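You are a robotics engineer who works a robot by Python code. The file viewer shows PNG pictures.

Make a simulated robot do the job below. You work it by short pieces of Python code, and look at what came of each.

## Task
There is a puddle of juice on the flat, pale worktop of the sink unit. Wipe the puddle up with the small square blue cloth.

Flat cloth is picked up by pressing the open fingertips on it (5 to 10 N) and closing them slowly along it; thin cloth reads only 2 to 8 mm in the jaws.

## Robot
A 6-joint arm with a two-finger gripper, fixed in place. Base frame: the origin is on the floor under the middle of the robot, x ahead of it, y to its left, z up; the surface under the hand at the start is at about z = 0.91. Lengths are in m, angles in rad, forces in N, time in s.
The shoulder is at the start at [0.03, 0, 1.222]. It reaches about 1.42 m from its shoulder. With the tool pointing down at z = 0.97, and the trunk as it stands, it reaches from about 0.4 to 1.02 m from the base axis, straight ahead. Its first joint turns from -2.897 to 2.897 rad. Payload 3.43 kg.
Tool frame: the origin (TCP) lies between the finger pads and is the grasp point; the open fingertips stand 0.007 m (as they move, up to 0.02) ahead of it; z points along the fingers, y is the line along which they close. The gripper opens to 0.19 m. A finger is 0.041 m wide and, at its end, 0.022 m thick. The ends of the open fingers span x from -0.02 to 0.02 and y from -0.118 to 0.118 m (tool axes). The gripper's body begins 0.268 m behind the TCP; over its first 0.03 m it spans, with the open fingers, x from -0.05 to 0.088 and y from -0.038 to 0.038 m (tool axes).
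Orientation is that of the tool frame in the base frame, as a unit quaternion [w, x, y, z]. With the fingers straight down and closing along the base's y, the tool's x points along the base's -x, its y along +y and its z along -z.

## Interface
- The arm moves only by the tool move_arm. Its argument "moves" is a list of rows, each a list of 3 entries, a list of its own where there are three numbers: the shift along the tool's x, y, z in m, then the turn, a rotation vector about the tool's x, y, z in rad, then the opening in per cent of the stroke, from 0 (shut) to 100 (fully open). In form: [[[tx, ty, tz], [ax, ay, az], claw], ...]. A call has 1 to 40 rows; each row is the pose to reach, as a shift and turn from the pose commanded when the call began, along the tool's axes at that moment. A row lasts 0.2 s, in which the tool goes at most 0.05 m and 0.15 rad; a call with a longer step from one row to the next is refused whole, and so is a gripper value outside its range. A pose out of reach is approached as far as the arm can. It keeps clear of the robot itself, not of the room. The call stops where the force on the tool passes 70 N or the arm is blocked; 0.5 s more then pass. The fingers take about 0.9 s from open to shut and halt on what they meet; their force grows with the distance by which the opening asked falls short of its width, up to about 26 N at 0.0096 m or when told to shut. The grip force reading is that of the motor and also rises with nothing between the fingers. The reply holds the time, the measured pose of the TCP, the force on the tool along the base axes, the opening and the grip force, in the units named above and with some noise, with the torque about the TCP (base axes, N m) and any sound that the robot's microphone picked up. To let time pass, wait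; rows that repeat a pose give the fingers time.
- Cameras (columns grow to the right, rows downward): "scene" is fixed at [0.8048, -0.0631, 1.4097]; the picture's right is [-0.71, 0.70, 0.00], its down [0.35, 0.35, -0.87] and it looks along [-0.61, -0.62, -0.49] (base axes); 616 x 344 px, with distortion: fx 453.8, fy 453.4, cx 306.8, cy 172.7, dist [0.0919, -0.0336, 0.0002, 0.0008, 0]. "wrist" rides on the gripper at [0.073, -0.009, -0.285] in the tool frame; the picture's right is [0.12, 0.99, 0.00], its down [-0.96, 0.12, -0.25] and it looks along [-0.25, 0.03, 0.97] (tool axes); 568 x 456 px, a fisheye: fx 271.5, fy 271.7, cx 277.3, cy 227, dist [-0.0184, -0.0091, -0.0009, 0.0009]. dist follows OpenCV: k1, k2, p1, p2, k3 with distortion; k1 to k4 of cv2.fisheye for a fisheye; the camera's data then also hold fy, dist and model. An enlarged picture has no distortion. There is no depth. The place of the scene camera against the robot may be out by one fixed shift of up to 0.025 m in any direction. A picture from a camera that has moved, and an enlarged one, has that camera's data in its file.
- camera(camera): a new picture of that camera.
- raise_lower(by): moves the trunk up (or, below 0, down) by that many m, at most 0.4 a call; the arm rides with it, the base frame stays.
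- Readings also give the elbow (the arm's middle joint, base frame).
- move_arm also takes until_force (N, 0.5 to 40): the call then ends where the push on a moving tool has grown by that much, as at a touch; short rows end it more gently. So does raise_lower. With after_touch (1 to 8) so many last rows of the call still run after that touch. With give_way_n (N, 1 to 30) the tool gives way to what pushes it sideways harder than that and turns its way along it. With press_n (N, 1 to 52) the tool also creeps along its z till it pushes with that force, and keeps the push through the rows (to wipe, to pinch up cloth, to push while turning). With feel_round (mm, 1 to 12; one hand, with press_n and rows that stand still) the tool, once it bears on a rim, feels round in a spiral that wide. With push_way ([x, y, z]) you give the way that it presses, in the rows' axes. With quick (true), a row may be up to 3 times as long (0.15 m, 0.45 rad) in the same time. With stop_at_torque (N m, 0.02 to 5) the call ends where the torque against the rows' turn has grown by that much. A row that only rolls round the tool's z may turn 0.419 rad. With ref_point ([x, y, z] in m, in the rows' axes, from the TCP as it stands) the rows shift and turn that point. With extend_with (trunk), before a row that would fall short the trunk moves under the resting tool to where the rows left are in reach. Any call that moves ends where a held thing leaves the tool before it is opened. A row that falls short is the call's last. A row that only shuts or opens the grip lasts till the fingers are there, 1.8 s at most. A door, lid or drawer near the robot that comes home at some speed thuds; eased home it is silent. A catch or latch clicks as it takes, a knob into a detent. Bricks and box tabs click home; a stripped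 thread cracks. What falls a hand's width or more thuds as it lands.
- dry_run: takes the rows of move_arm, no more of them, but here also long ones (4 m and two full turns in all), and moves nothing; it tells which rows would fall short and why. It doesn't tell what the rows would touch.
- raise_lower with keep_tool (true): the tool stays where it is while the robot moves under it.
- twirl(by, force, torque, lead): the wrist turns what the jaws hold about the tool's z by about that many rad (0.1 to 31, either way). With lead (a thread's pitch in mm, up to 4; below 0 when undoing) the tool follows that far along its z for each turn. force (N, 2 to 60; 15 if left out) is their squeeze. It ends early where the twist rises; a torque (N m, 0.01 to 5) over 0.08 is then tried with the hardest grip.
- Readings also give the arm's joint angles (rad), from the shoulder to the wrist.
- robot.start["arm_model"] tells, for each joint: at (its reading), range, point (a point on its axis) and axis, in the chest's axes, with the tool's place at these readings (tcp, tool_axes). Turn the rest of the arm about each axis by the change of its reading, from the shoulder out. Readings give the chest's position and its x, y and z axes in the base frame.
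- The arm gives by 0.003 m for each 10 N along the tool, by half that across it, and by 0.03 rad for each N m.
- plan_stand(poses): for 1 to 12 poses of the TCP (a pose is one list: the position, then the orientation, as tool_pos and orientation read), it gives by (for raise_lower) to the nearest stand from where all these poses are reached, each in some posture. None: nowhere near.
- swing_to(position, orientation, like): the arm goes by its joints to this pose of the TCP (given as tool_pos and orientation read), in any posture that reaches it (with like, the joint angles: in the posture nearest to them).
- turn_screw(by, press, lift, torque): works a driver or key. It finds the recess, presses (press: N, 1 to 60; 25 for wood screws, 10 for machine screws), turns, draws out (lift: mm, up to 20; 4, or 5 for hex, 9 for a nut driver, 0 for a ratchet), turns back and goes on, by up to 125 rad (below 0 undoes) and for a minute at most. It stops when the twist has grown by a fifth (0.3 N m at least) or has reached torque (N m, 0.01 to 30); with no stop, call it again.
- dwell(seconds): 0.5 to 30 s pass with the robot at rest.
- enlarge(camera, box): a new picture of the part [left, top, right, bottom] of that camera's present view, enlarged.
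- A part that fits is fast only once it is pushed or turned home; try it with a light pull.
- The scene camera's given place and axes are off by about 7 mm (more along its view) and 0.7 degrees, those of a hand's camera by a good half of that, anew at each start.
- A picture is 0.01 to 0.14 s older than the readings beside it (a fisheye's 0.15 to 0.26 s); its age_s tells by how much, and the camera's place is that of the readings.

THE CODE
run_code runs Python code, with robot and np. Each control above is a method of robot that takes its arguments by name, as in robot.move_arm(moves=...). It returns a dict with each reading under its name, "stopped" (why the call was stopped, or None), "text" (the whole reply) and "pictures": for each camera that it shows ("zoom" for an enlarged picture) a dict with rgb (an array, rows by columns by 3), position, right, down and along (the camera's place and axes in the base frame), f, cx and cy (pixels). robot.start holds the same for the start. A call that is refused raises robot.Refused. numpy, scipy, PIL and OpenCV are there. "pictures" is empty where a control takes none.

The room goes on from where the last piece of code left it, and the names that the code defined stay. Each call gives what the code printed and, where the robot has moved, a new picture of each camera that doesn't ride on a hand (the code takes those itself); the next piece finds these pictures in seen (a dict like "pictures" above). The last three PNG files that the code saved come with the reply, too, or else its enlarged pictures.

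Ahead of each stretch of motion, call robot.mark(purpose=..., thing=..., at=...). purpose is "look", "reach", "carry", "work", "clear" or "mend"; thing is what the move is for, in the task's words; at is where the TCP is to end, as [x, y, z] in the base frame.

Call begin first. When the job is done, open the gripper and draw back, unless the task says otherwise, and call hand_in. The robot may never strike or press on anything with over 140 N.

Request:
begin()

```text
The code runs in /workdir/runs/start0.
t: 0.0
tool_pos: [0.265, -0.6874, 1.1832]
orientation: [0.0, 0.0, 1.0, 0.001]
force: [0.4, -1.1, 0.5]
moment: [0.03, 0.0, 0.02]
grip_width: 0.1901
grasp_force: 0.0
joint angles: [1.243, 0.487, 0.0, 1.431, 0.0, 1.223, -1.243]
elbow: [0.1311, -0.2885, 1.7052]
trunk travel left (down, up): [-0.199, 0.241]
chest position: [0.0, 0.0003, 1.2203]
chest axes: [[1.0, -0.0001, -0.0003], [0.0001, 1.0, 0.0001], [0.0003, -0.0001, 1.0]]
at 0 s; pictures: scene
```

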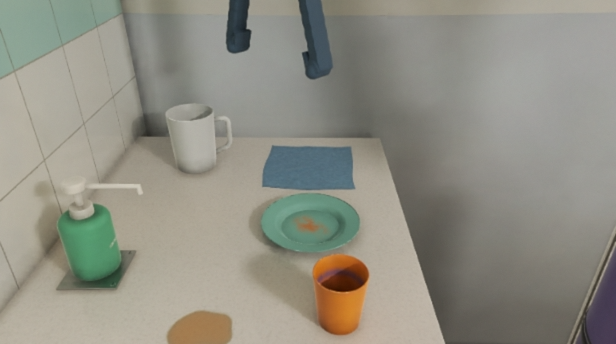

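```python
from PIL import Image
import cv2
print(robot.start.keys())
print(robot.start['text'])
print(robot.start['arm_model'])
w=robot.camera(camera='wrist'); s=robot.camera(camera='scene')
print(w['text'])
for k,v in w['pictures']['wrist'].items():
    if k!='rgb': print(k,v)
for k,v in s['pictures']['scene'].items():
    if k!='rgb': print(k,v)
W0=w['pictures']['wrist']; S0=s['pictures']['scene']
Image.fromarray(W0['rgb']).resize((1136,912),Image.LANCZOS).save('w0.png')
Image.fromarray(S0['rgb']).resize((1232,688),Image.LANCZOS).save('s0.png')
```

```text
dict_keys(['stopped', 'text', 't', 'tool_pos', 'orientation', 'force', 'moment', 'grip_width', 'grasp_force', 'joint angles', 'elbow', 'trunk travel left (down, up)', 'chest position', 'chest axes', 'pictures', 'arm_model'])
t: 0.0
tool_pos: [0.265, -0.6874, 1.1832]
orientation: [0.0, 0.0, 1.0, 0.001]
force: [0.4, -1.1, 0.5]
moment: [0.03, 0.0, 0.02]
grip_width: 0.1901
grasp_force: 0.0
joint angles: [1.243, 0.487, 0.0, 1.431, 0.0, 1.223, -1.243]
elbow: [0.1311, -0.2885, 1.7052]
trunk travel left (down, up): [-0.199, 0.241]
chest position: [0.0, 0.0003, 1.2203]
chest axes: [[1.0, -0.0001, -0.0003], [0.0001, 1.0, 0.0001], [0.0003, -0.0001, 1.0]]
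{'at': [1.2425, 0.48677, 0.0, 1.43187, 0.0, 1.22278, -1.24233], 'range': [[-2.86234, 2.86234], [-1.46608, 2.05949], [0.0, 0.0], [0.03491, 2.56563], [-2.86234, 2.86234], [-2.00713, 2.00713], [-3.00197, 3.00197]], 'point': [[0.0296, 0.0001, -0.1765], [0.0296, 0.0001, 0.0015], [0.0553, -0.0756, 0.1527], [0.1282, -0.2899, 0.4843], [0.1748, -0.4268, 0.4798], [0.2635, -0.687, 0.3801], [0.2635, -0.6871, 0.3101]], 'axis': [[0.0003, -0.0001, -1.0], [0.9466, 0.3224, 0.0003], [0.0, 0.0, 0.0], [0.9466, 0.3224, 0.0003], [0.3032, -0.8899, -0.3407], [0.9466, 0.3224, 0.0002], [0.0003, -0.0002, -1.0]], 'slides': [False, False, False, False, False, False, False], 'tcp': [0.2636, -0.6871, -0.0349], 'tool_axes': [[-1.0, 0.0001, -0.0003], [0.0001, 1.0, -0.0002], [0.0003, -0.0002, -1.0]]}
taken
position [ 0.1915 -0.6963  1.4699]
right [-0.121   0.9926  0.    ]
down [0.9619 0.1172 0.2472]
along [ 0.2454  0.0299 -0.969 ]
f 271.5
cx 277.3
cy 227.0
fy 271.7
dist [-0.0184 -0.0091 -0.0009  0.0009]
model fisheye
age_s 0.191
position [ 0.8048 -0.0631  1.4097]
right [-0.7104  0.7038  0.    ]
down [ 0.3481  0.3513 -0.8692]
along [-0.6117 -0.6174 -0.4945]
f 453.8
cx 306.8
cy 172.7
fy 453.4
dist [ 0.0919 -0.0336  0.0002  0.0008  0.    ]
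model radial
age_s 0.092
at 0 s; pictures: w0.png, s0.png
```

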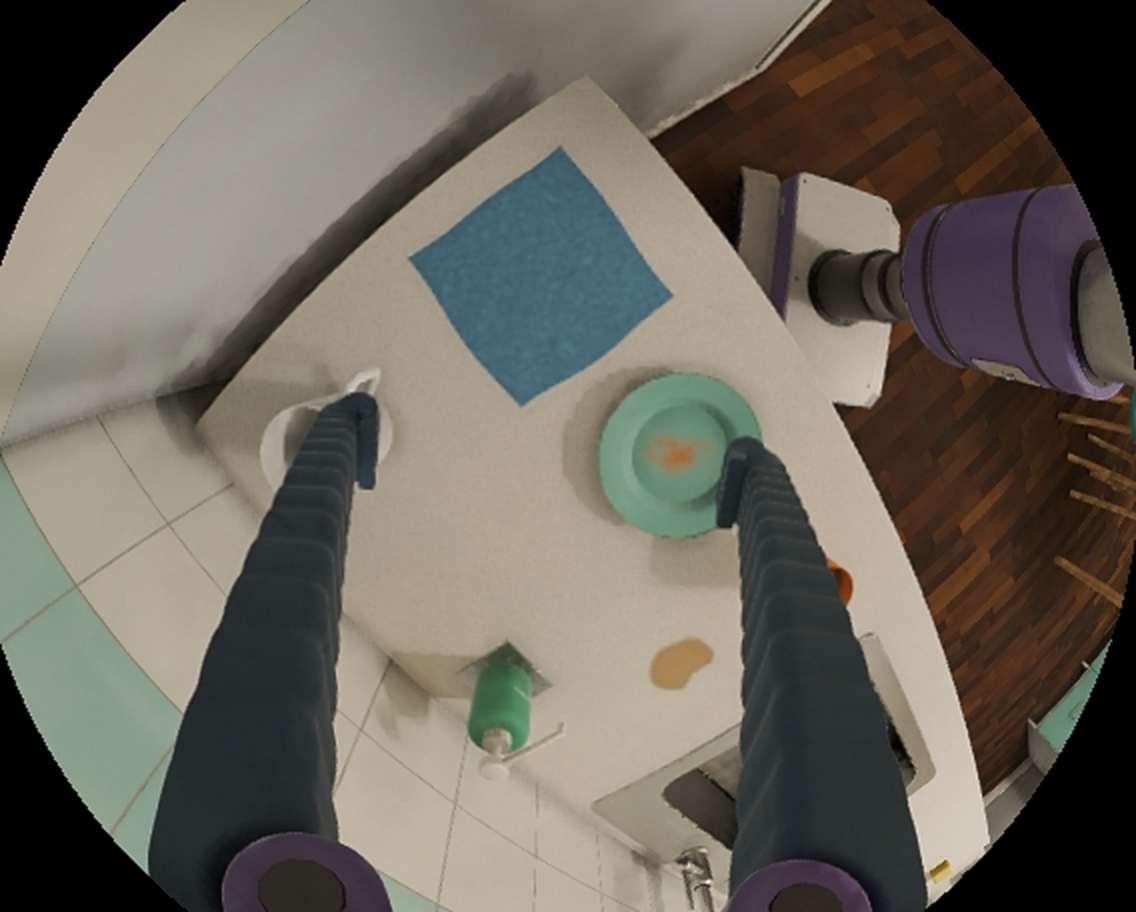

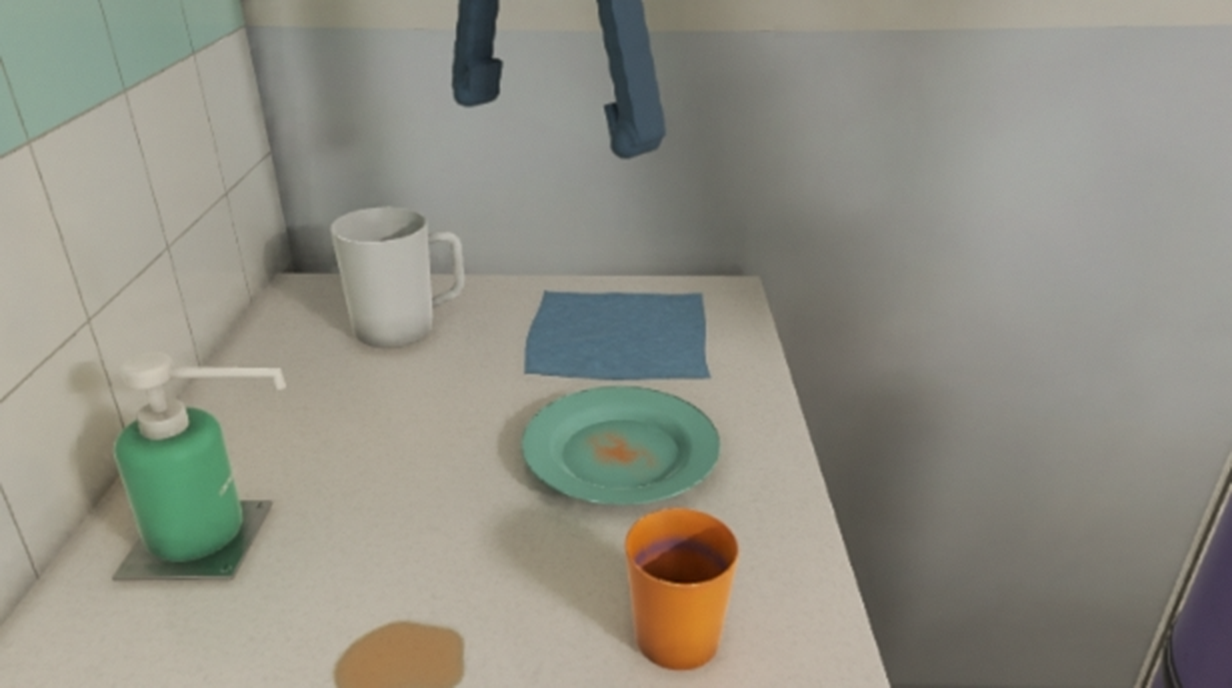

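```python
from scipy.spatial.transform import Rotation as Rot
def Kof(P): return np.array([[P['f'],0,P['cx']],[0,P.get('fy',P['f']),P['cy']],[0,0,1.]])
def Rof(P): return np.array([P['right'],P['down'],P['along']]).T
def rays(P,uv):
    uv=np.array(uv,float).reshape(-1,1,2)
    if P.get('model')=='fisheye': n=cv2.fisheye.undistortPoints(uv,Kof(P),np.array(P['dist'],float))
    elif 'dist' in P: n=cv2.undistortPoints(uv,Kof(P),np.array(P['dist'],float))
    else: n=cv2.undistortPoints(uv,Kof(P),None)
    n=n.reshape(-1,2); d=np.c_[n,np.ones(len(n))]@Rof(P).T
    return d/np.linalg.norm(d,axis=1)[:,None]
def onz(P,uv,z):
    d=rays(P,uv); p=np.array(P['position']); return p+d*((z-p[2])/d[:,2])[:,None]
def proj(P,X):
    X=np.array(X,float).reshape(-1,3); c=(X-np.array(P['position']))@Rof(P)
    if P.get('model')=='fisheye':
        r=np.hypot(c[:,0],c[:,1]); th=np.arctan2(r,c[:,2]); k=P['dist']
        td=th*(1+k[0]*th**2+k[1]*th**4+k[2]*th**6+k[3]*th**8); s=td/np.maximum(r,1e-9)
        return np.c_[P['f']*c[:,0]*s+P['cx'],P['fy']*c[:,1]*s+P['cy']]
    uv,_=cv2.projectPoints(c.reshape(-1,1,3),np.zeros(3),np.zeros(3),Kof(P),np.array(P['dist'],float) if 'dist' in P else None)
    return uv.reshape(-1,2)
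def tri(Ps,uvs):
    A=np.zeros((3,3));b=np.zeros(3);L=[]
    for P,uv in zip(Ps,uvs):
        d=rays(P,uv)[0];M=np.eye(3)-np.outer(d,d);A+=M;b+=M@np.array(P['position']);L.append((M,np.array(P['position'])))
    X=np.linalg.solve(A,b); return X,[np.linalg.norm(M@(X-p)) for M,p in L]
np.set_printoptions(precision=4,suppress=True)
wc=np.array([[561,147],[673,295],[522,406],[409,258]])/2-.25
sc=np.array([[703,293],[710,378],[525,374],[544,292]])/2-.25
print(onz(W0,wc,.91));print(onz(S0,sc,.91))
for a,b in zip(wc,sc): print(tri([W0,S0],[a,b]))
print('stain',tri([W0,S0],[[677/2,455/2],[618/2,452/2]]))
print('corner',tri([W0,S0],[[587/2,76/2],[760/2,277/2]]))
print('puddle',onz(W0,[[340,331.5]],.91),onz(S0,[[200,331]],.91))
def top(P,z,x0=-.1,x1=.95,y0=-1.2,y1=-.05,res=.001):
    xs=np.arange(x0,x1,res);ys=np.arange(y0,y1,res)
    XX,YY=np.meshgrid(xs,ys,indexing='ij')
    uv=proj(P,np.c_[XX.ravel(),YY.ravel(),np.full(XX.size,z)]).reshape(XX.shape+(2,)).astype(np.float32)
    im=cv2.remap(P['rgb'],uv[...,0],uv[...,1],cv2.INTER_CUBIC)
    return im
def grid(im,x0=-.1,x1=.95,y0=-1.2,y1=-.05,res=.001,st=.1):
    im=im.copy()
    for x in np.arange(np.ceil(x0/st)*st,x1,st):
        r=int(round((x-x0)/res));cv2.line(im,(0,r),(im.shape[1],r),(255,255,0),1);cv2.putText(im,'x%.2f'%x,(2,r-2),0,.45,(255,0,0))
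    for y in np.arange(np.ceil(y0/st)*st,y1,st):
        c=int(round((y-y0)/res));cv2.line(im,(c,0),(c,im.shape[0]),(255,255,0),1);cv2.putText(im,'y%.2f'%y,(c+2,12),0,.45,(255,0,0))
    return im
Image.fromarray(grid(top(W0,.91))).save('tw.png');Image.fromarray(grid(top(S0,.91))).save('ts.png')
```

```text
[[ 0.0065 -0.7127  0.91  ]
 [ 0.1494 -0.5784  0.91  ]
 [ 0.2856 -0.7197  0.91  ]
 [ 0.1417 -0.856   0.91  ]]
[[ 0.0151 -0.7037  0.91  ]
 [ 0.1632 -0.568   0.91  ]
 [ 0.2957 -0.7105  0.91  ]
 [ 0.1531 -0.8446  0.91  ]]
(array([ 0.0041, -0.7128,  0.903 ]), [np.float64(0.000135069903938981), np.float64(0.00013506990393888073)])
(array([ 0.1495, -0.5773,  0.9003]), [np.float64(0.0012418555975373723), np.float64(0.001241855597537272)])
(array([ 0.2873, -0.7203,  0.9021]), [np.float64(0.0005149874614640034), np.float64(0.0005149874614641608)])
(array([ 0.141 , -0.8588,  0.9008]), [np.float64(0.00019360864647420336), np.float64(0.00019360864647423486)])
stain (array([ 0.3196, -0.5464,  0.906 ]), [np.float64(0.00044626830598117035), np.float64(0.00044626830598113777)])
corner (array([-0.0901, -0.6948,  0.8989]), [np.float64(0.00027555482743611616), np.float64(0.00027555482743609876)])
puddle [[ 0.5883 -0.4859  0.91  ]] [[ 0.5989 -0.4786  0.91  ]]
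at 0 s; pictures: tw.png, ts.png
```

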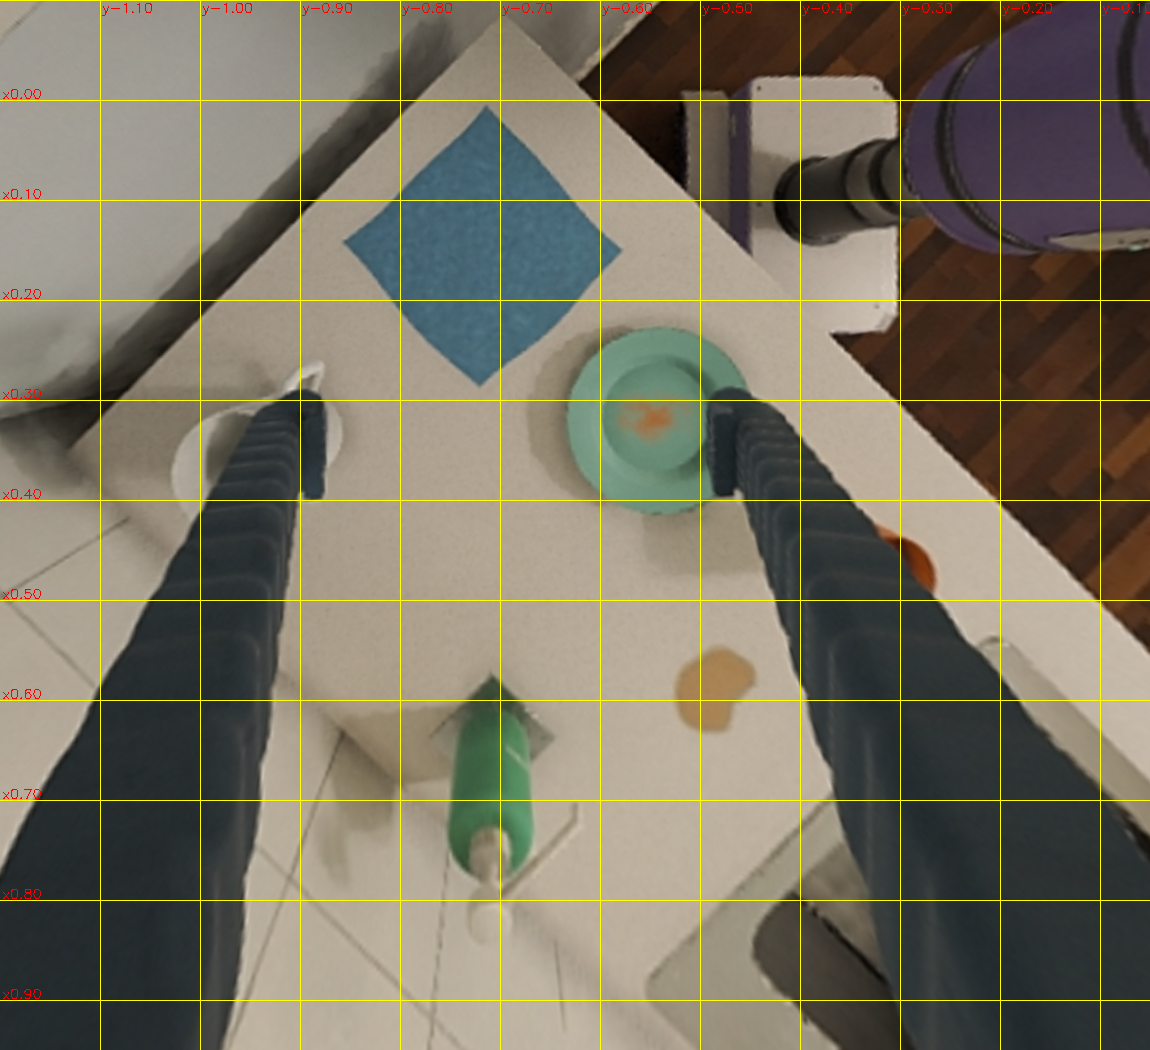

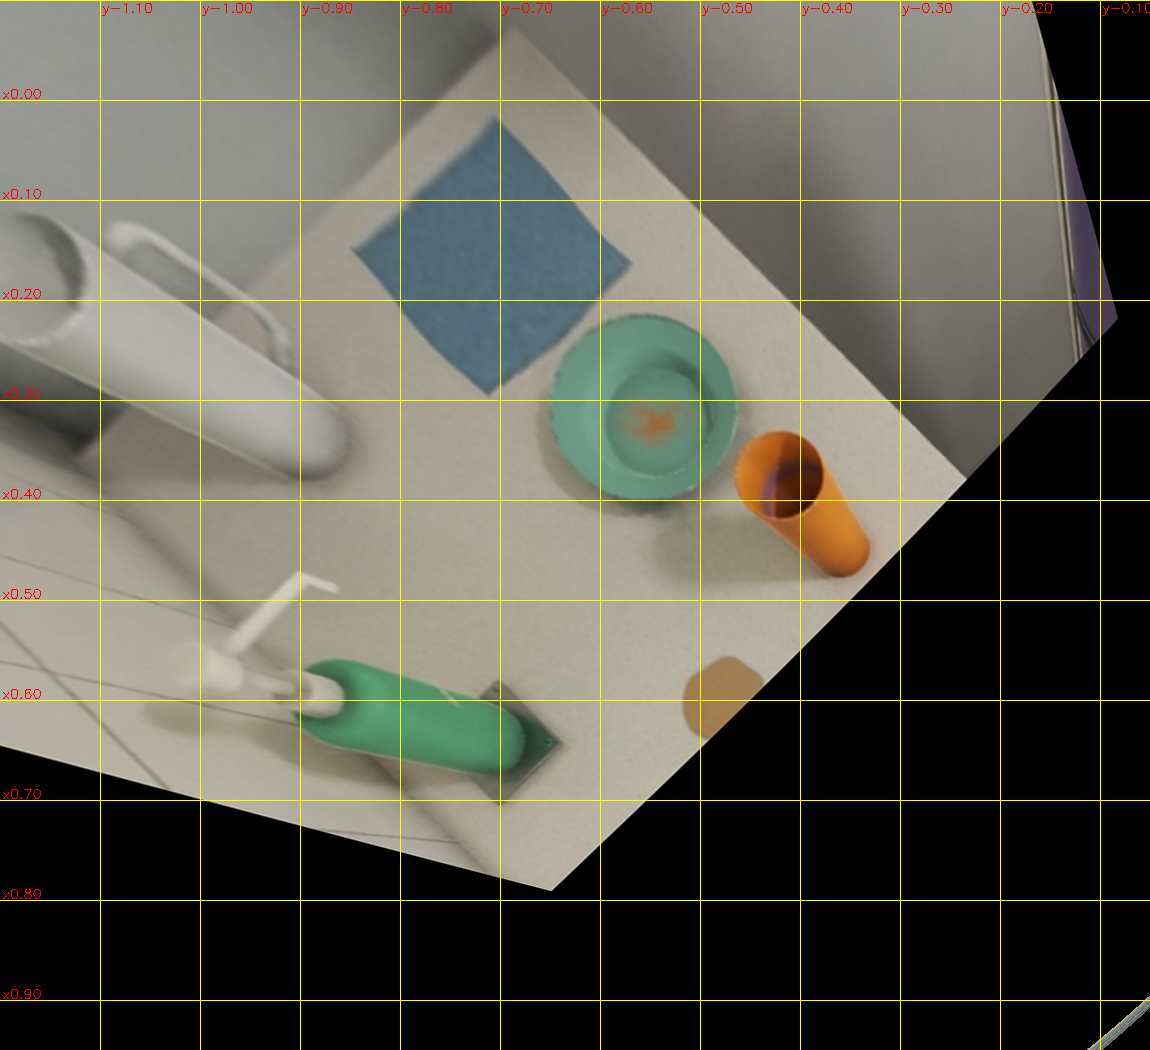

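```python
z1=robot.enlarge(camera='wrist',box=[280,280,400,390])['pictures']['zoom']
z2=robot.enlarge(camera='scene',box=[200,0,360,90])['pictures']['zoom']
z3=robot.enlarge(camera='wrist',box=[190,60,350,215])['pictures']['zoom']
for z in (z1,z2,z3): print({k:(v if k!='rgb' else v.shape) for k,v in z.items()})
print('spout tip',tri([W0,S0],[[562/2,727/2],[279/2,374/2]]))
print('pump',tri([W0,S0],[[494/2,768/2],[147/2,364/2]]))
print(robot.plan_stand(poses=[[.146,-.717,.92,0,-.3827,.9239,0],[.146,-.717,.92,0,.3827,.9239,0],[.64,-.53,.92,0,.3827,.9239,0],[.59,-.48,1.15,0,.3827,.9239,0]])['text'])
```

```text
{'position': array([ 0.1915, -0.6963,  1.4699]), 'right': array([-0.121 ,  0.9926,  0.    ]), 'down': array([0.9619, 0.1172, 0.2472]), 'along': array([ 0.2454,  0.0299, -0.969 ]), 'f': 1007.2, 'cx': -10.2, 'cy': -199.2, 'age_s': 0.191, 'rgb': (568, 568, 3)}
{'position': array([ 0.8048, -0.0631,  1.4097]), 'right': array([-0.7104,  0.7038,  0.    ]), 'down': array([ 0.3481,  0.3513, -0.8692]), 'along': array([-0.6117, -0.6174, -0.4945]), 'f': 1757.5, 'cx': 410.8, 'cy': 662.9, 'age_s': 0.092, 'rgb': (346, 616, 3)}
{'position': array([ 0.1915, -0.6963,  1.4699]), 'right': array([-0.121 ,  0.9926,  0.    ]), 'down': array([0.9619, 0.1172, 0.2472]), 'along': array([ 0.2454,  0.0299, -0.969 ]), 'f': 796.8, 'cx': 311.9, 'cy': 599.6, 'age_s': 0.191, 'rgb': (568, 568, 3)}
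spout tip (array([ 0.5749, -0.6425,  1.0591]), [np.float64(0.000570152717634305), np.float64(0.0005701527176342949)])
pump (array([ 0.64  , -0.7063,  1.068 ]), [np.float64(0.0005655366035954152), np.float64(0.0005655366035952792)])
by: 0.1
at 0 s; pictures: scene, 004_zoom.png, 005_zoom.png, 006_zoom.png
```

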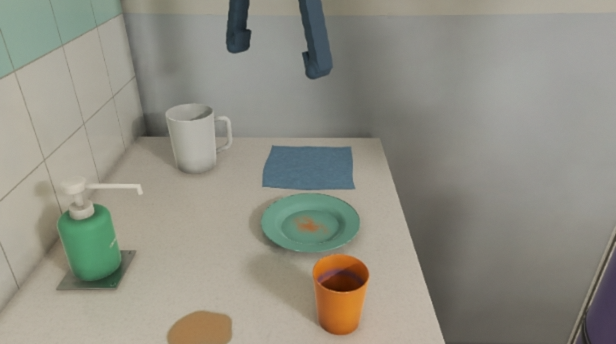

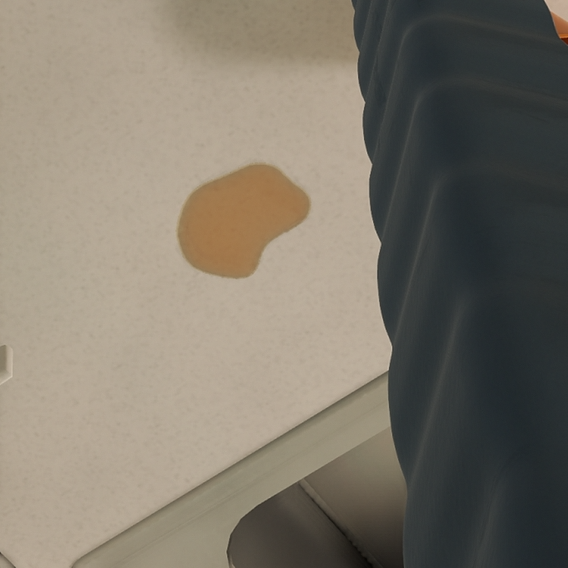

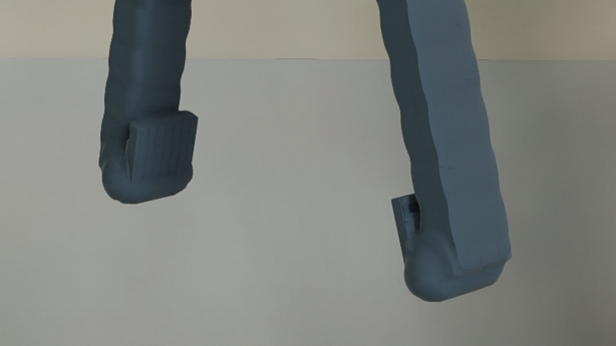

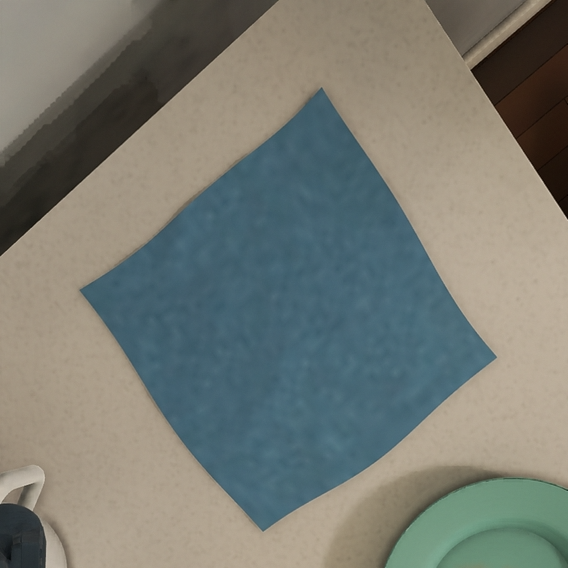

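```python
def Rq(q): return Rot.from_quat([q[1],q[2],q[3],q[0]])
def Ryaw(deg): return Rot.from_euler('z',deg,degrees=True)*Rot.from_matrix(np.diag([-1.,1,-1]))
def qof(R): q=R.as_quat(); return [q[3],q[0],q[1],q[2]]
cmd={'p':np.array(robot.start['tool_pos']),'R':Rq(robot.start['orientation']),'g':100}
def rows(L): return [[cmd['R'].inv().apply(np.array(p)-cmd['p']).tolist(),(cmd['R'].inv()*R).as_rotvec().tolist(),float(g)] for p,R,g in L]
RG=Ryaw(-45)
L=[([.146,-.717,.96],RG,45),([.146,-.717,.91],RG,45),([.146,-.717,1.12],RG,0),([.59,-.48,1.12],RG,0),([.59,-.48,.92],RG,0),([.65,-.53,.92],RG,0),([.65,-.43,.92],RG,0)]
print(robot.dry_run(moves=rows(L))['text'])
for p,R,g in L: print(p,robot.plan_stand(poses=[list(p)+qof(R)])['text'])
# puddle outline
rgb=z1['rgb'].astype(int); m=((rgb[...,0]-rgb[...,2])>55)&(np.arange(568)[None,:]<340)
cn=max(cv2.findContours(m.astype(np.uint8),cv2.RETR_EXTERNAL,cv2.CHAIN_APPROX_NONE)[0],key=len).reshape(-1,2)
for z in (.9,.91):
    pud=onz(z1,cn,z);print(pud.min(0),pud.max(0),cv2.minEnclosingCircle((pud[:,:2]*1000).astype(np.float32)))
print(proj(z2,[[.265,-.6874+.106,1.176],[.265,-.6874-.106,1.176]]))
```

```text
every row is in reach
[0.146, -0.717, 0.96] by: 0.0
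[0.146, -0.717, 0.91] by: 0.0
[0.146, -0.717, 1.12] by: 0.0
[0.59, -0.48, 1.12] by: 0.0
[0.59, -0.48, 0.92] by: 0.0
[0.65, -0.53, 0.92] by: 0.0
[0.65, -0.43, 0.92] by: 0.0
[ 0.5538 -0.5221  0.9   ] [ 0.6401 -0.4393  0.9   ] ((598.3621826171875, -479.92242431640625), 45.09946823120117)
[ 0.5474 -0.5252  0.91  ] [ 0.6322 -0.4438  0.91  ] ((591.2229614257812, -483.71917724609375), 44.30809783935547)
[[453.7056 279.9584]
 [154.9877 189.8805]]
at 0 s; pictures: scene
```

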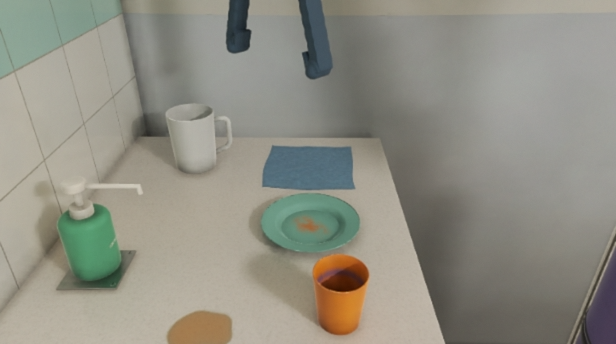

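```python
from scipy.spatial.transform import Slerp
from scipy.interpolate import CubicSpline
def go(L,**kw):
    r=robot.move_arm(moves=rows(L),**kw)
    if r['stopped'] or 'press_n' in kw or 'until_force' in kw:
        cmd['p']=np.array(r['tool_pos'])
    else: cmd['p']=np.array(L[-1][0],float)
    cmd['R']=L[-1][1];cmd['g']=L[-1][2]
    print(r['text']);return r
def ease(n): s=np.arange(1,n+1)/n; return s*s*(3-2*s)
def snap(name='w.png'):
    P=robot.camera(camera='wrist')['pictures']['wrist'];Image.fromarray(P['rgb']).resize((1136,912),Image.LANCZOS).save(name);return P
def zoom(cam,box,name):
    P=robot.enlarge(camera=cam,box=box)['pictures']['zoom'];im=Image.fromarray(P['rgb']);im.resize((int(im.width*1.6),int(im.height*1.6)),Image.LANCZOS).save(name);return P
C=np.array([.146,-.717])
p0=cmd['p'].copy();p3=np.r_[C,.95];p1=p0+[-.06,-.015,-.04];p2=np.r_[C,1.06]
sl=Slerp([0,1],Rot.concatenate([cmd['R'],RG]))
L=[((1-s)**3*p0+3*s*(1-s)**2*p1+3*s*s*(1-s)*p2+s**3*p3,sl(min(1,s/.95)),100+(38-100)*min(1,s/.8)) for s in ease(11)]
robot.mark(purpose='reach',thing='small square blue cloth',at=[.146,-.717,.925])
r=go(L)
W1=snap();zoom('scene',[230,100,390,210],'z.png')
```

```text
t: 3.4
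tool_pos: [0.144, -0.718, 0.9525]
orientation: [0.0, 0.38, 0.925, -0.001]
force: [0.6, 0.0, -0.3]
moment: [0.02, -0.01, 0.02]
grip_width: 0.0722
grasp_force: 0.1
joint angles: [1.412, 0.67, 0.0, 1.686, 0.0, 0.782, -0.63]
elbow: [0.0951, -0.387, 1.6381]
joints allow a turn about the tool's z of: [3.491, -2.269]
trunk travel left (down, up): [-0.199, 0.241]
chest position: [-0.0002, 0.0004, 1.2203]
chest axes: [[1.0, 0.0, -0.0002], [0.0, 1.0, 0.0], [0.0002, 0.0, 1.0]]
at 3 s; pictures: scene, w.png, z.png
```

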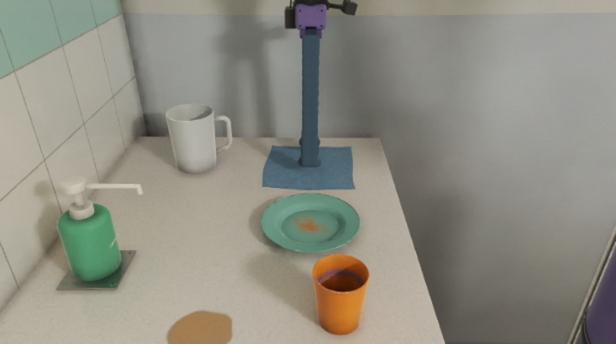

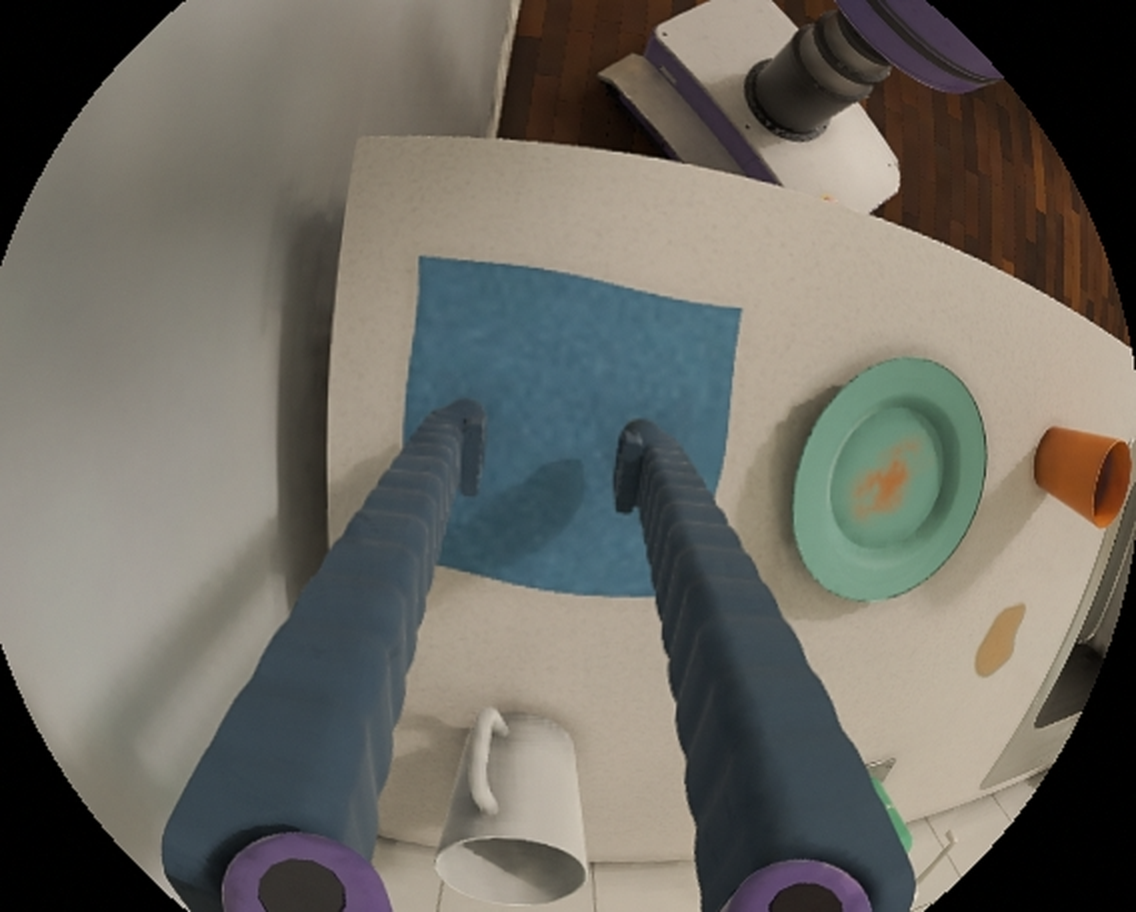

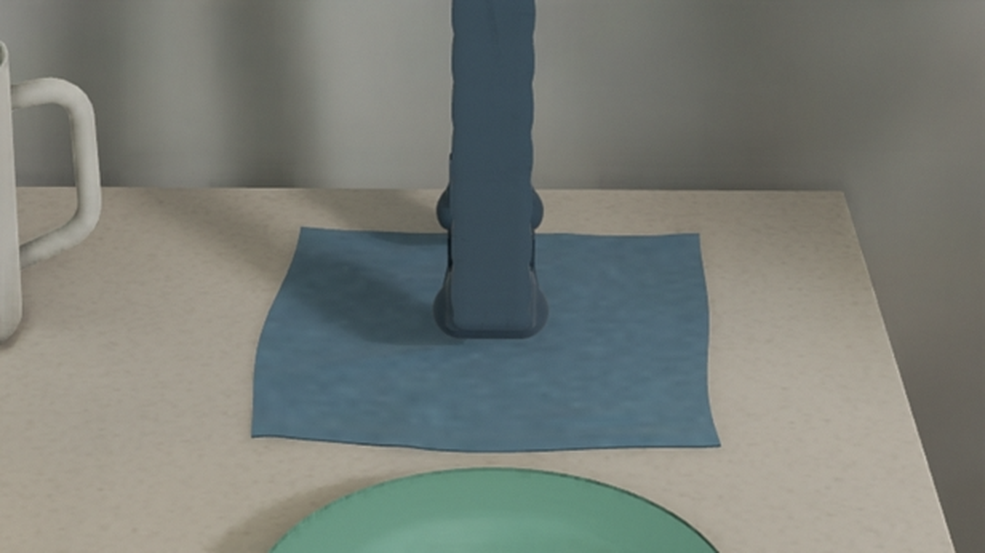

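```python
robot.mark(purpose='reach',thing='small square blue cloth',at=[.146,-.717,.922])
L=[(np.r_[C,z],RG,38) for z in np.arange(.946,.905,-.003)]
r=go(L,until_force=3)
```

```text
t: 5.6
tool_pos: [0.1443, -0.7177, 0.9307]
orientation: [0.0, 0.38, 0.925, -0.001]
force: [0.0, -0.3, 2.0]
moment: [0.03, -0.04, -0.01]
grip_width: 0.0722
grasp_force: 0.2
joint angles: [1.412, 0.695, 0.0, 1.695, 0.0, 0.749, -0.63]
elbow: [0.0937, -0.394, 1.6322]
joints allow a turn about the tool's z of: [3.491, -2.269]
trunk travel left (down, up): [-0.199, 0.241]
chest position: [-0.0002, 0.0002, 1.2202]
chest axes: [[1.0, 0.0, -0.0002], [0.0, 1.0, 0.0002], [0.0002, -0.0002, 1.0]]
stopped in row 9: the force on the tool changed by as much as was asked; the commanded pose now lies on the row's line, as far along as the tool got
at 6 s; pictures: scene
```

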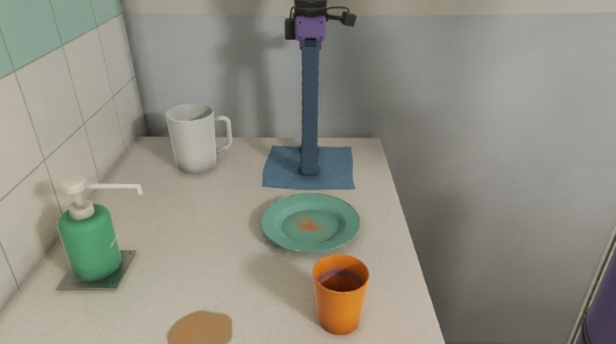

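```python
robot.mark(purpose='reach',thing='small square blue cloth',at=[.145,-.717,.929])
p=cmd['p'].copy()
L=[(p,RG,38)]*3+[(p,RG,g) for g in np.linspace(38,0,14)[1:]]
r=go(L,press_n=7.5)
W2=snap();zoom('scene',[230,100,390,210],'z.png');zoom('wrist',[190,120,380,310],'z2.png')
```

```text
t: 16.6
tool_pos: [0.1459, -0.7169, 0.9309]
orientation: [-0.001, 0.382, 0.924, 0.0]
force: [-0.6, 0.4, 7.0]
mean force: [0.08, -0.41, 7.48]
moment: [0.02, 0.02, -0.04]
grip_width: 0.0022
grasp_force: 26.0
joint angles: [1.41, 0.696, 0.0, 1.691, -0.002, 0.756, -0.627]
elbow: [0.0946, -0.3946, 1.6286]
joints allow a turn about the tool's z of: [3.491, -2.269]
trunk travel left (down, up): [-0.199, 0.241]
chest position: [-0.0004, 0.0006, 1.2203]
chest axes: [[1.0, 0.0, 0.0], [0.0, 1.0, -0.0002], [0.0, 0.0002, 1.0]]
at 18 s; pictures: scene, w.png, z.png, z2.png
```

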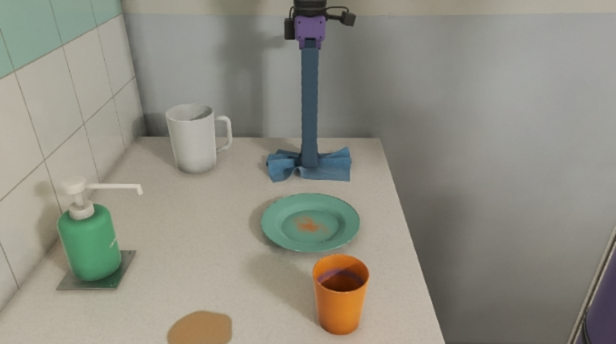

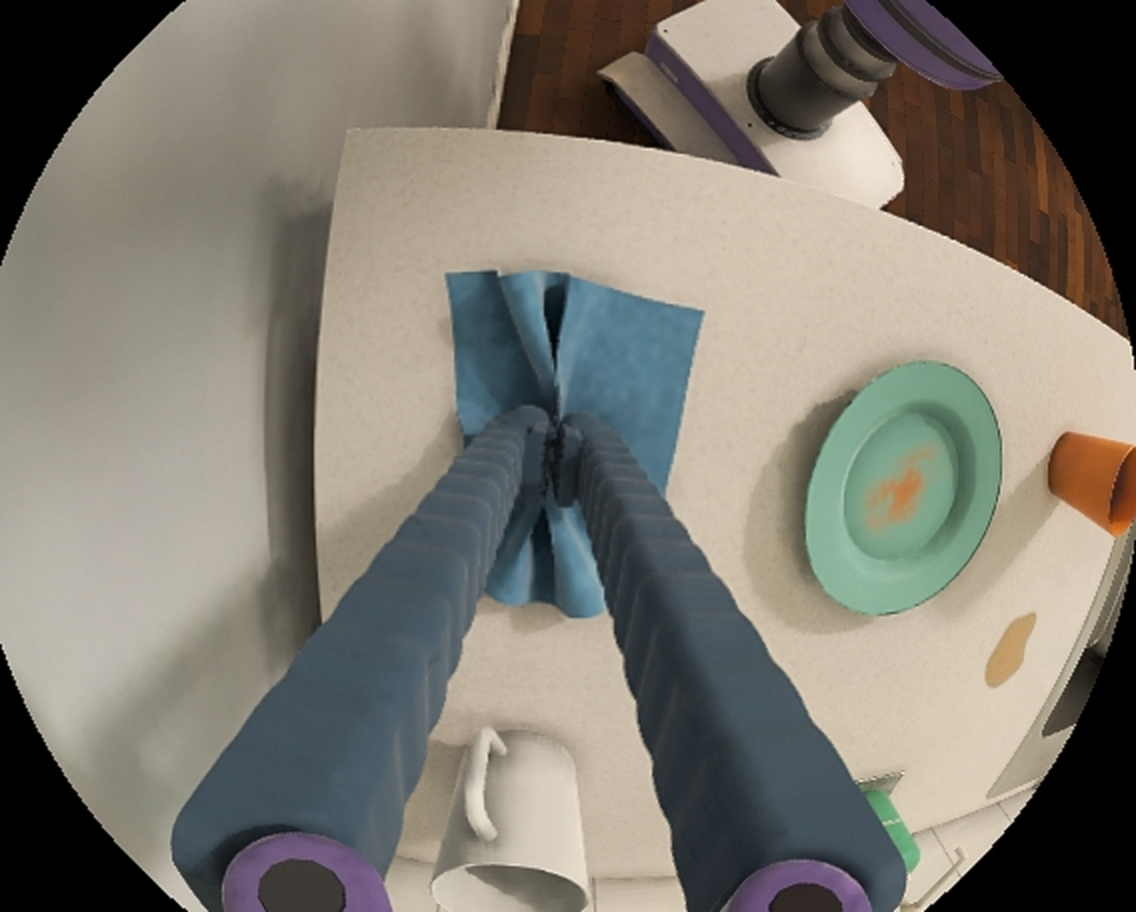

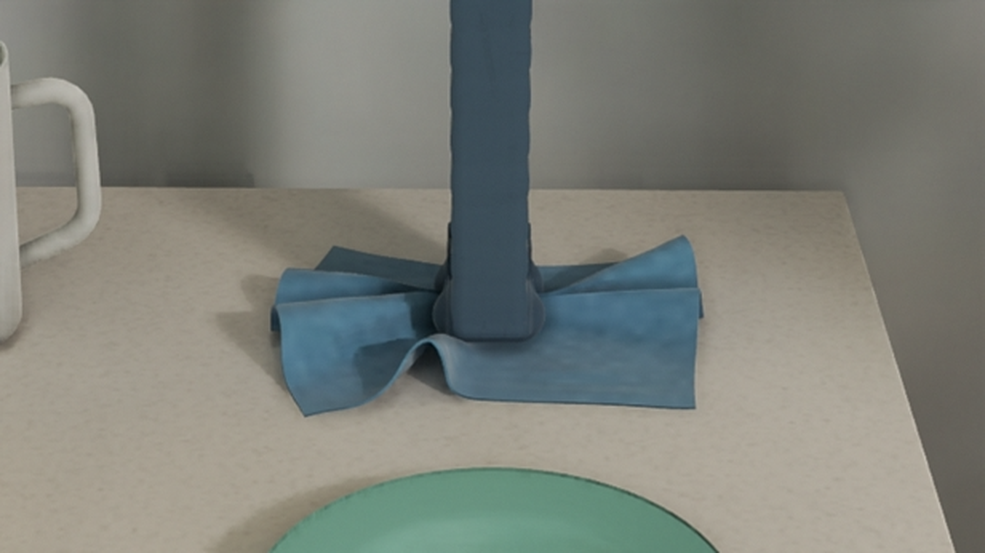

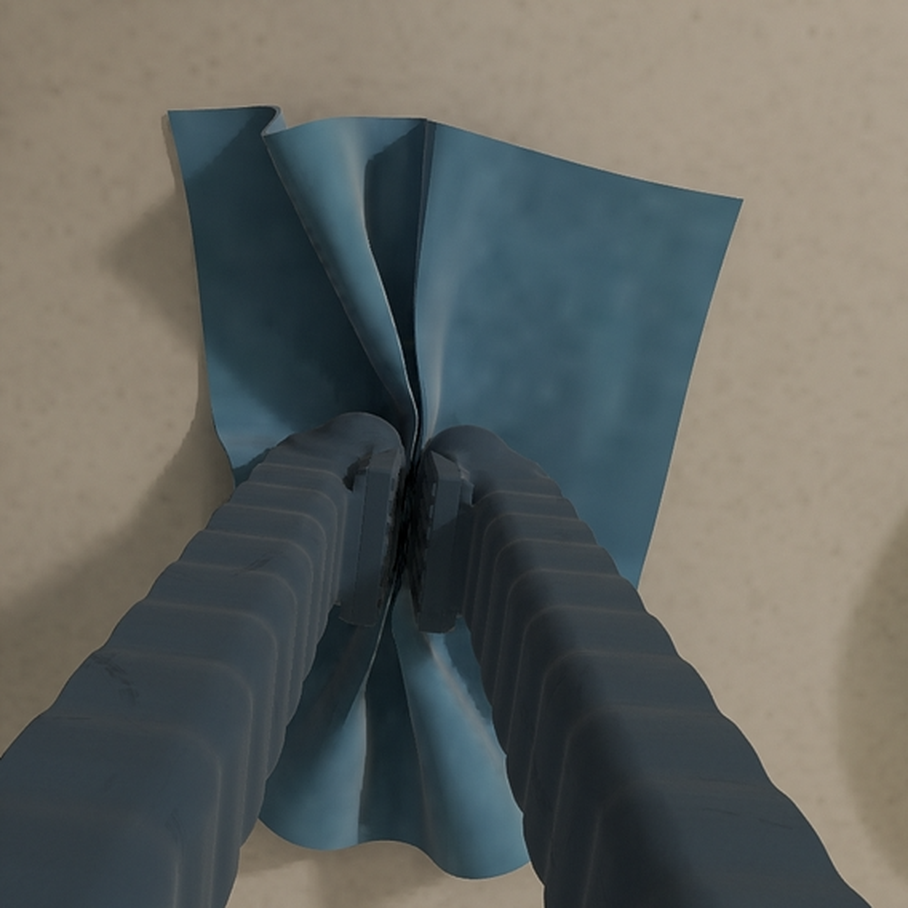

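```python
def bez(p0,p1,p2,p3,S): return [(1-s)**3*np.array(p0)+3*s*(1-s)**2*np.array(p1)+3*s*s*(1-s)*np.array(p2)+s**3*np.array(p3) for s in S]
print(onz(W1,[[1000/2,641/2]],.909),onz(W2,[[1010/2,651/2]],.909))
cmd['p']=np.array([.146,-.717,.9287])
robot.mark(purpose='carry',thing='small square blue cloth',at=[.592,-.483,.935])
L=[(p,RG,0) for p in bez(cmd['p'],[.146,-.717,1.06],[.19,-.695,1.10],[.30,-.635,1.10],ease(14))]
r=go(L)
W3=snap();zoom('scene',[200,50,400,230],'z.png')
```

```text
[[ 0.5897 -0.485   0.909 ]] [[ 0.5913 -0.4849  0.909 ]]
t: 21.1
tool_pos: [0.2989, -0.6357, 1.0983]
orientation: [-0.003, 0.381, 0.925, 0.0]
force: [-0.3, -0.1, -0.5]
moment: [0.04, 0.0, -0.01]
grip_width: 0.0022
grasp_force: 26.1
joint angles: [1.168, 0.48, 0.0, 1.653, -0.003, 1.011, -0.386]
elbow: [0.1511, -0.2796, 1.7082]
joints allow a turn about the tool's z of: [3.316, -2.618]
trunk travel left (down, up): [-0.199, 0.241]
chest position: [0.0001, 0.0002, 1.2202]
chest axes: [[1.0, 0.0, -0.0004], [0.0, 1.0, 0.0001], [0.0004, -0.0001, 1.0]]
at 22 s; pictures: scene, w.png, z.png
```

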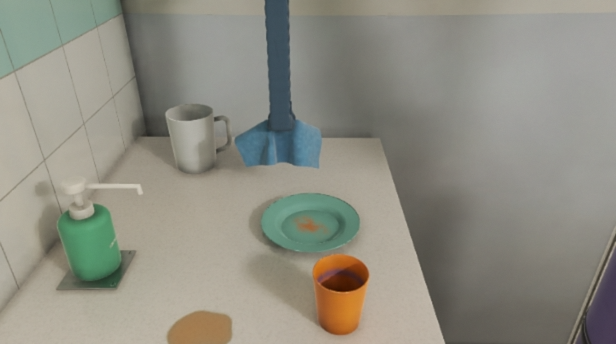

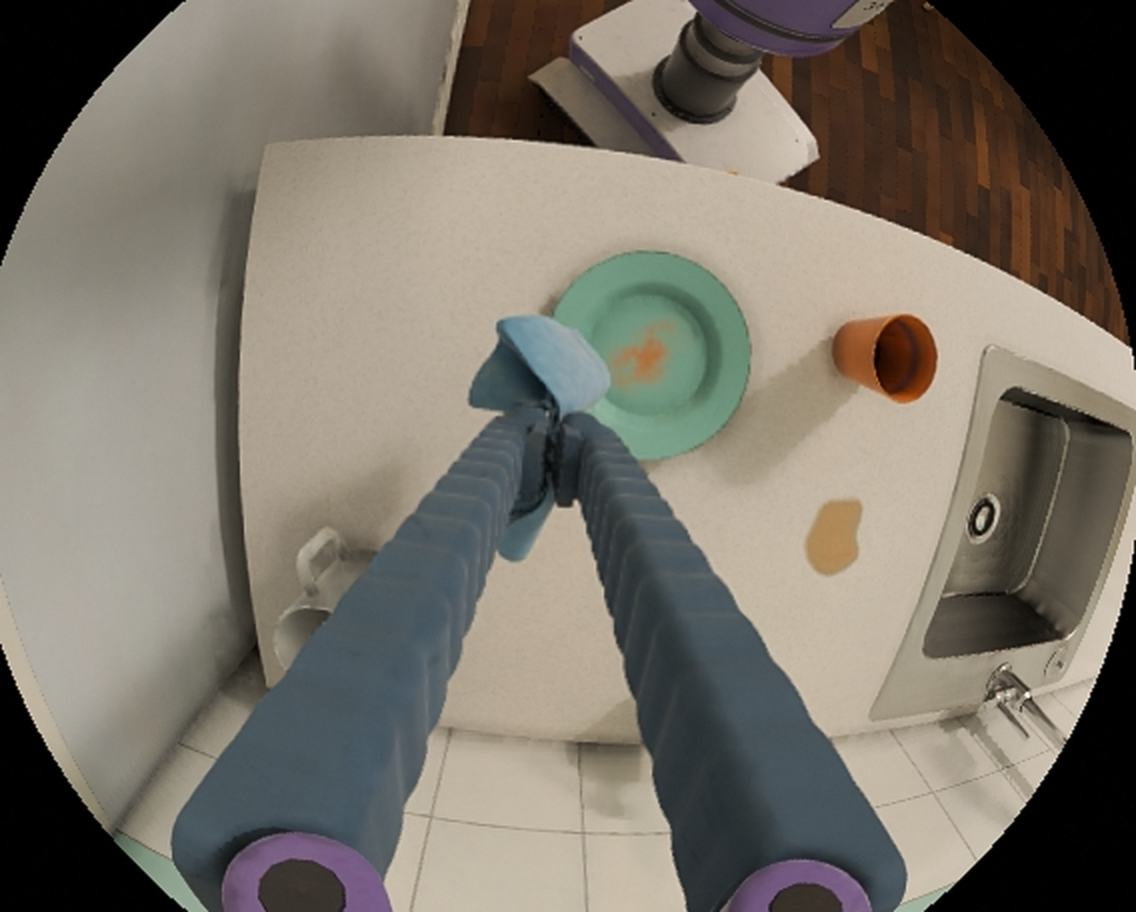

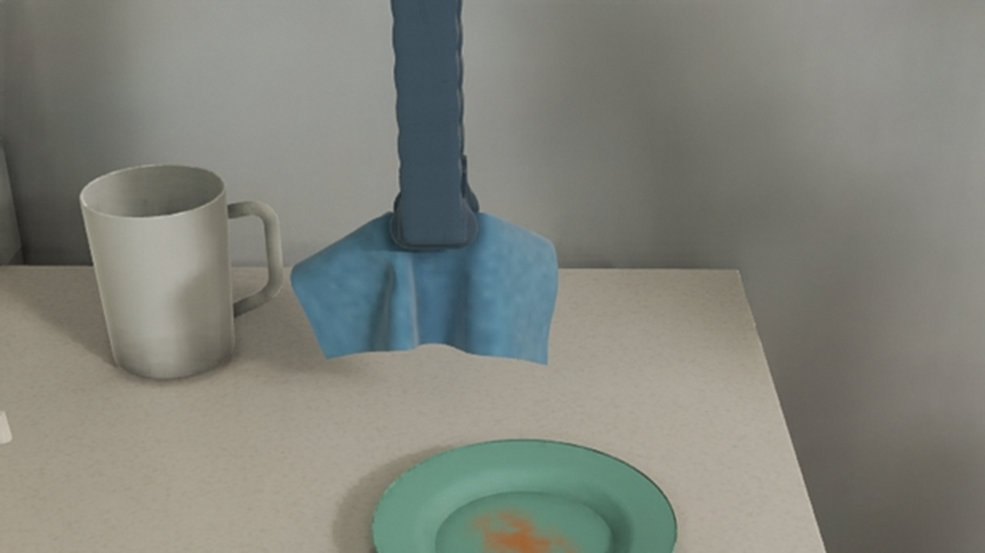

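```python
ZS=.909
U=np.array([1,1,0])/2**.5;V=np.array([-1,1,0])/2**.5
def uv2p(u,v,z): return U*u+V*v+np.array([0,0,z])
def topuv(P,name,z=ZS,u0=-.15,u1=.3,v0=-1.0,v1=-.52,res=.0005,outline=None):
    us=np.arange(u0,u1,res);vs=np.arange(v1,v0,-res)
    UU,VV=np.meshgrid(us,vs);X=UU.reshape(-1,1)*U+VV.reshape(-1,1)*V+[0,0,z]
    uv=proj(P,X).reshape(UU.shape+(2,)).astype(np.float32);im=cv2.remap(P['rgb'],uv[...,0],uv[...,1],cv2.INTER_CUBIC)
    for u in np.arange(np.ceil(u0/.05)*.05,u1,.05):
        c=int(round((u-u0)/res));cv2.line(im,(c,0),(c,15),(255,0,0));cv2.putText(im,'%.2f'%u,(c+2,12),0,.45,(255,0,0))
    for v in np.arange(np.ceil(v0/.05)*.05,v1,.05):
        c=int(round((v1-v)/res));cv2.line(im,(0,c),(15,c),(255,0,0));cv2.putText(im,'%.2f'%v,(2,c-2),0,.45,(255,0,0))
    if outline is not None:
        for p in outline[::8]: cv2.circle(im,(int((p@U-u0)/res),int((v1-p@V)/res)),1,(255,0,0),-1)
    Image.fromarray(im).save(name);return im
zp=robot.enlarge(camera='wrist',box=[330,150,530,370])['pictures']['zoom']
pud=onz(z1,cn,ZS);print((pud@U).min(),(pud@U).max(),(pud@V).min(),(pud@V).max())
topuv(zp,'t.png',outline=pud)
print(cmd['p']@U,cmd['p']@V,np.array([.5749,-.6425,0])@U,np.array([.5749,-.6425,0])@V)
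```

```text
0.03797656888580026 0.11115606877610007 -0.8046785852114079 -0.7167112169065518
-0.23688077169749341 -0.6611448404094219 -0.047800418408210615 -0.8608317954165028
at 25 s; pictures: t.png
```

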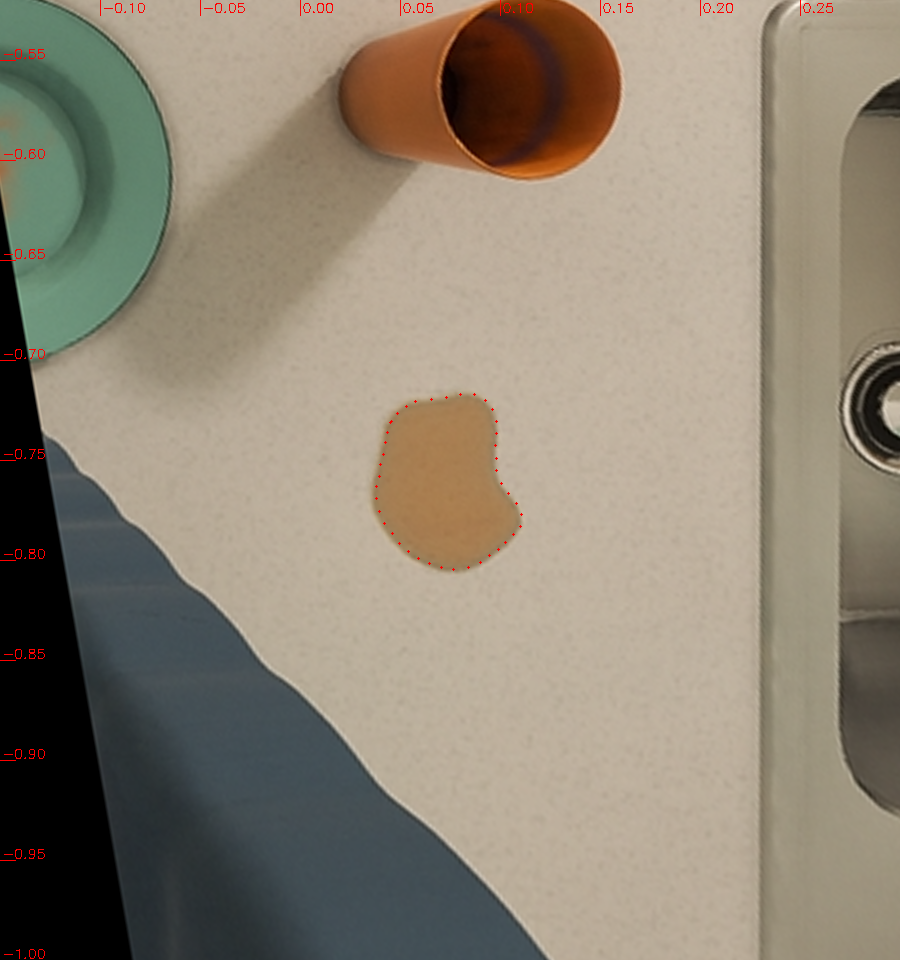

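```python
def spl(pts,S):
    pts=np.array(pts);d=np.r_[0,np.cumsum(np.linalg.norm(np.diff(pts,axis=0),axis=1))];return CubicSpline(d/d[-1],pts,bc_type='natural')(S)
pts=[cmd['p'],uv2p(-.14,-.705,1.087),uv2p(-.06,-.738,1.052),uv2p(-.005,-.753,1.005),uv2p(.042,-.76,.95)]
robot.mark(purpose='carry',thing='small square blue cloth',at=uv2p(.042,-.76,.935).tolist())
r=go([(p,RG,0) for p in spl(pts,ease(16))])
W4=snap();zoom('scene',[100,190,380,344],'z.png');zoom('wrist',[170,110,390,330],'z2.png')
```

```text
t: 29.0
tool_pos: [0.5653, -0.5078, 0.9475]
orientation: [-0.001, 0.382, 0.924, -0.002]
force: [0.4, 0.3, 0.5]
moment: [0.05, 0.0, 0.0]
grip_width: 0.0022
grasp_force: 25.7
joint angles: [0.756, 0.691, 0.0, 1.651, -0.003, 0.799, 0.03]
elbow: [0.3211, -0.2722, 1.6337]
joints allow a turn about the tool's z of: [2.967, -2.967]
trunk travel left (down, up): [-0.199, 0.241]
chest position: [0.0004, 0.0003, 1.2203]
chest axes: [[1.0, 0.0, -0.0006], [0.0, 1.0, 0.0001], [0.0006, -0.0001, 1.0]]
at 30 s; pictures: scene, w.png, z.png, z2.png
```

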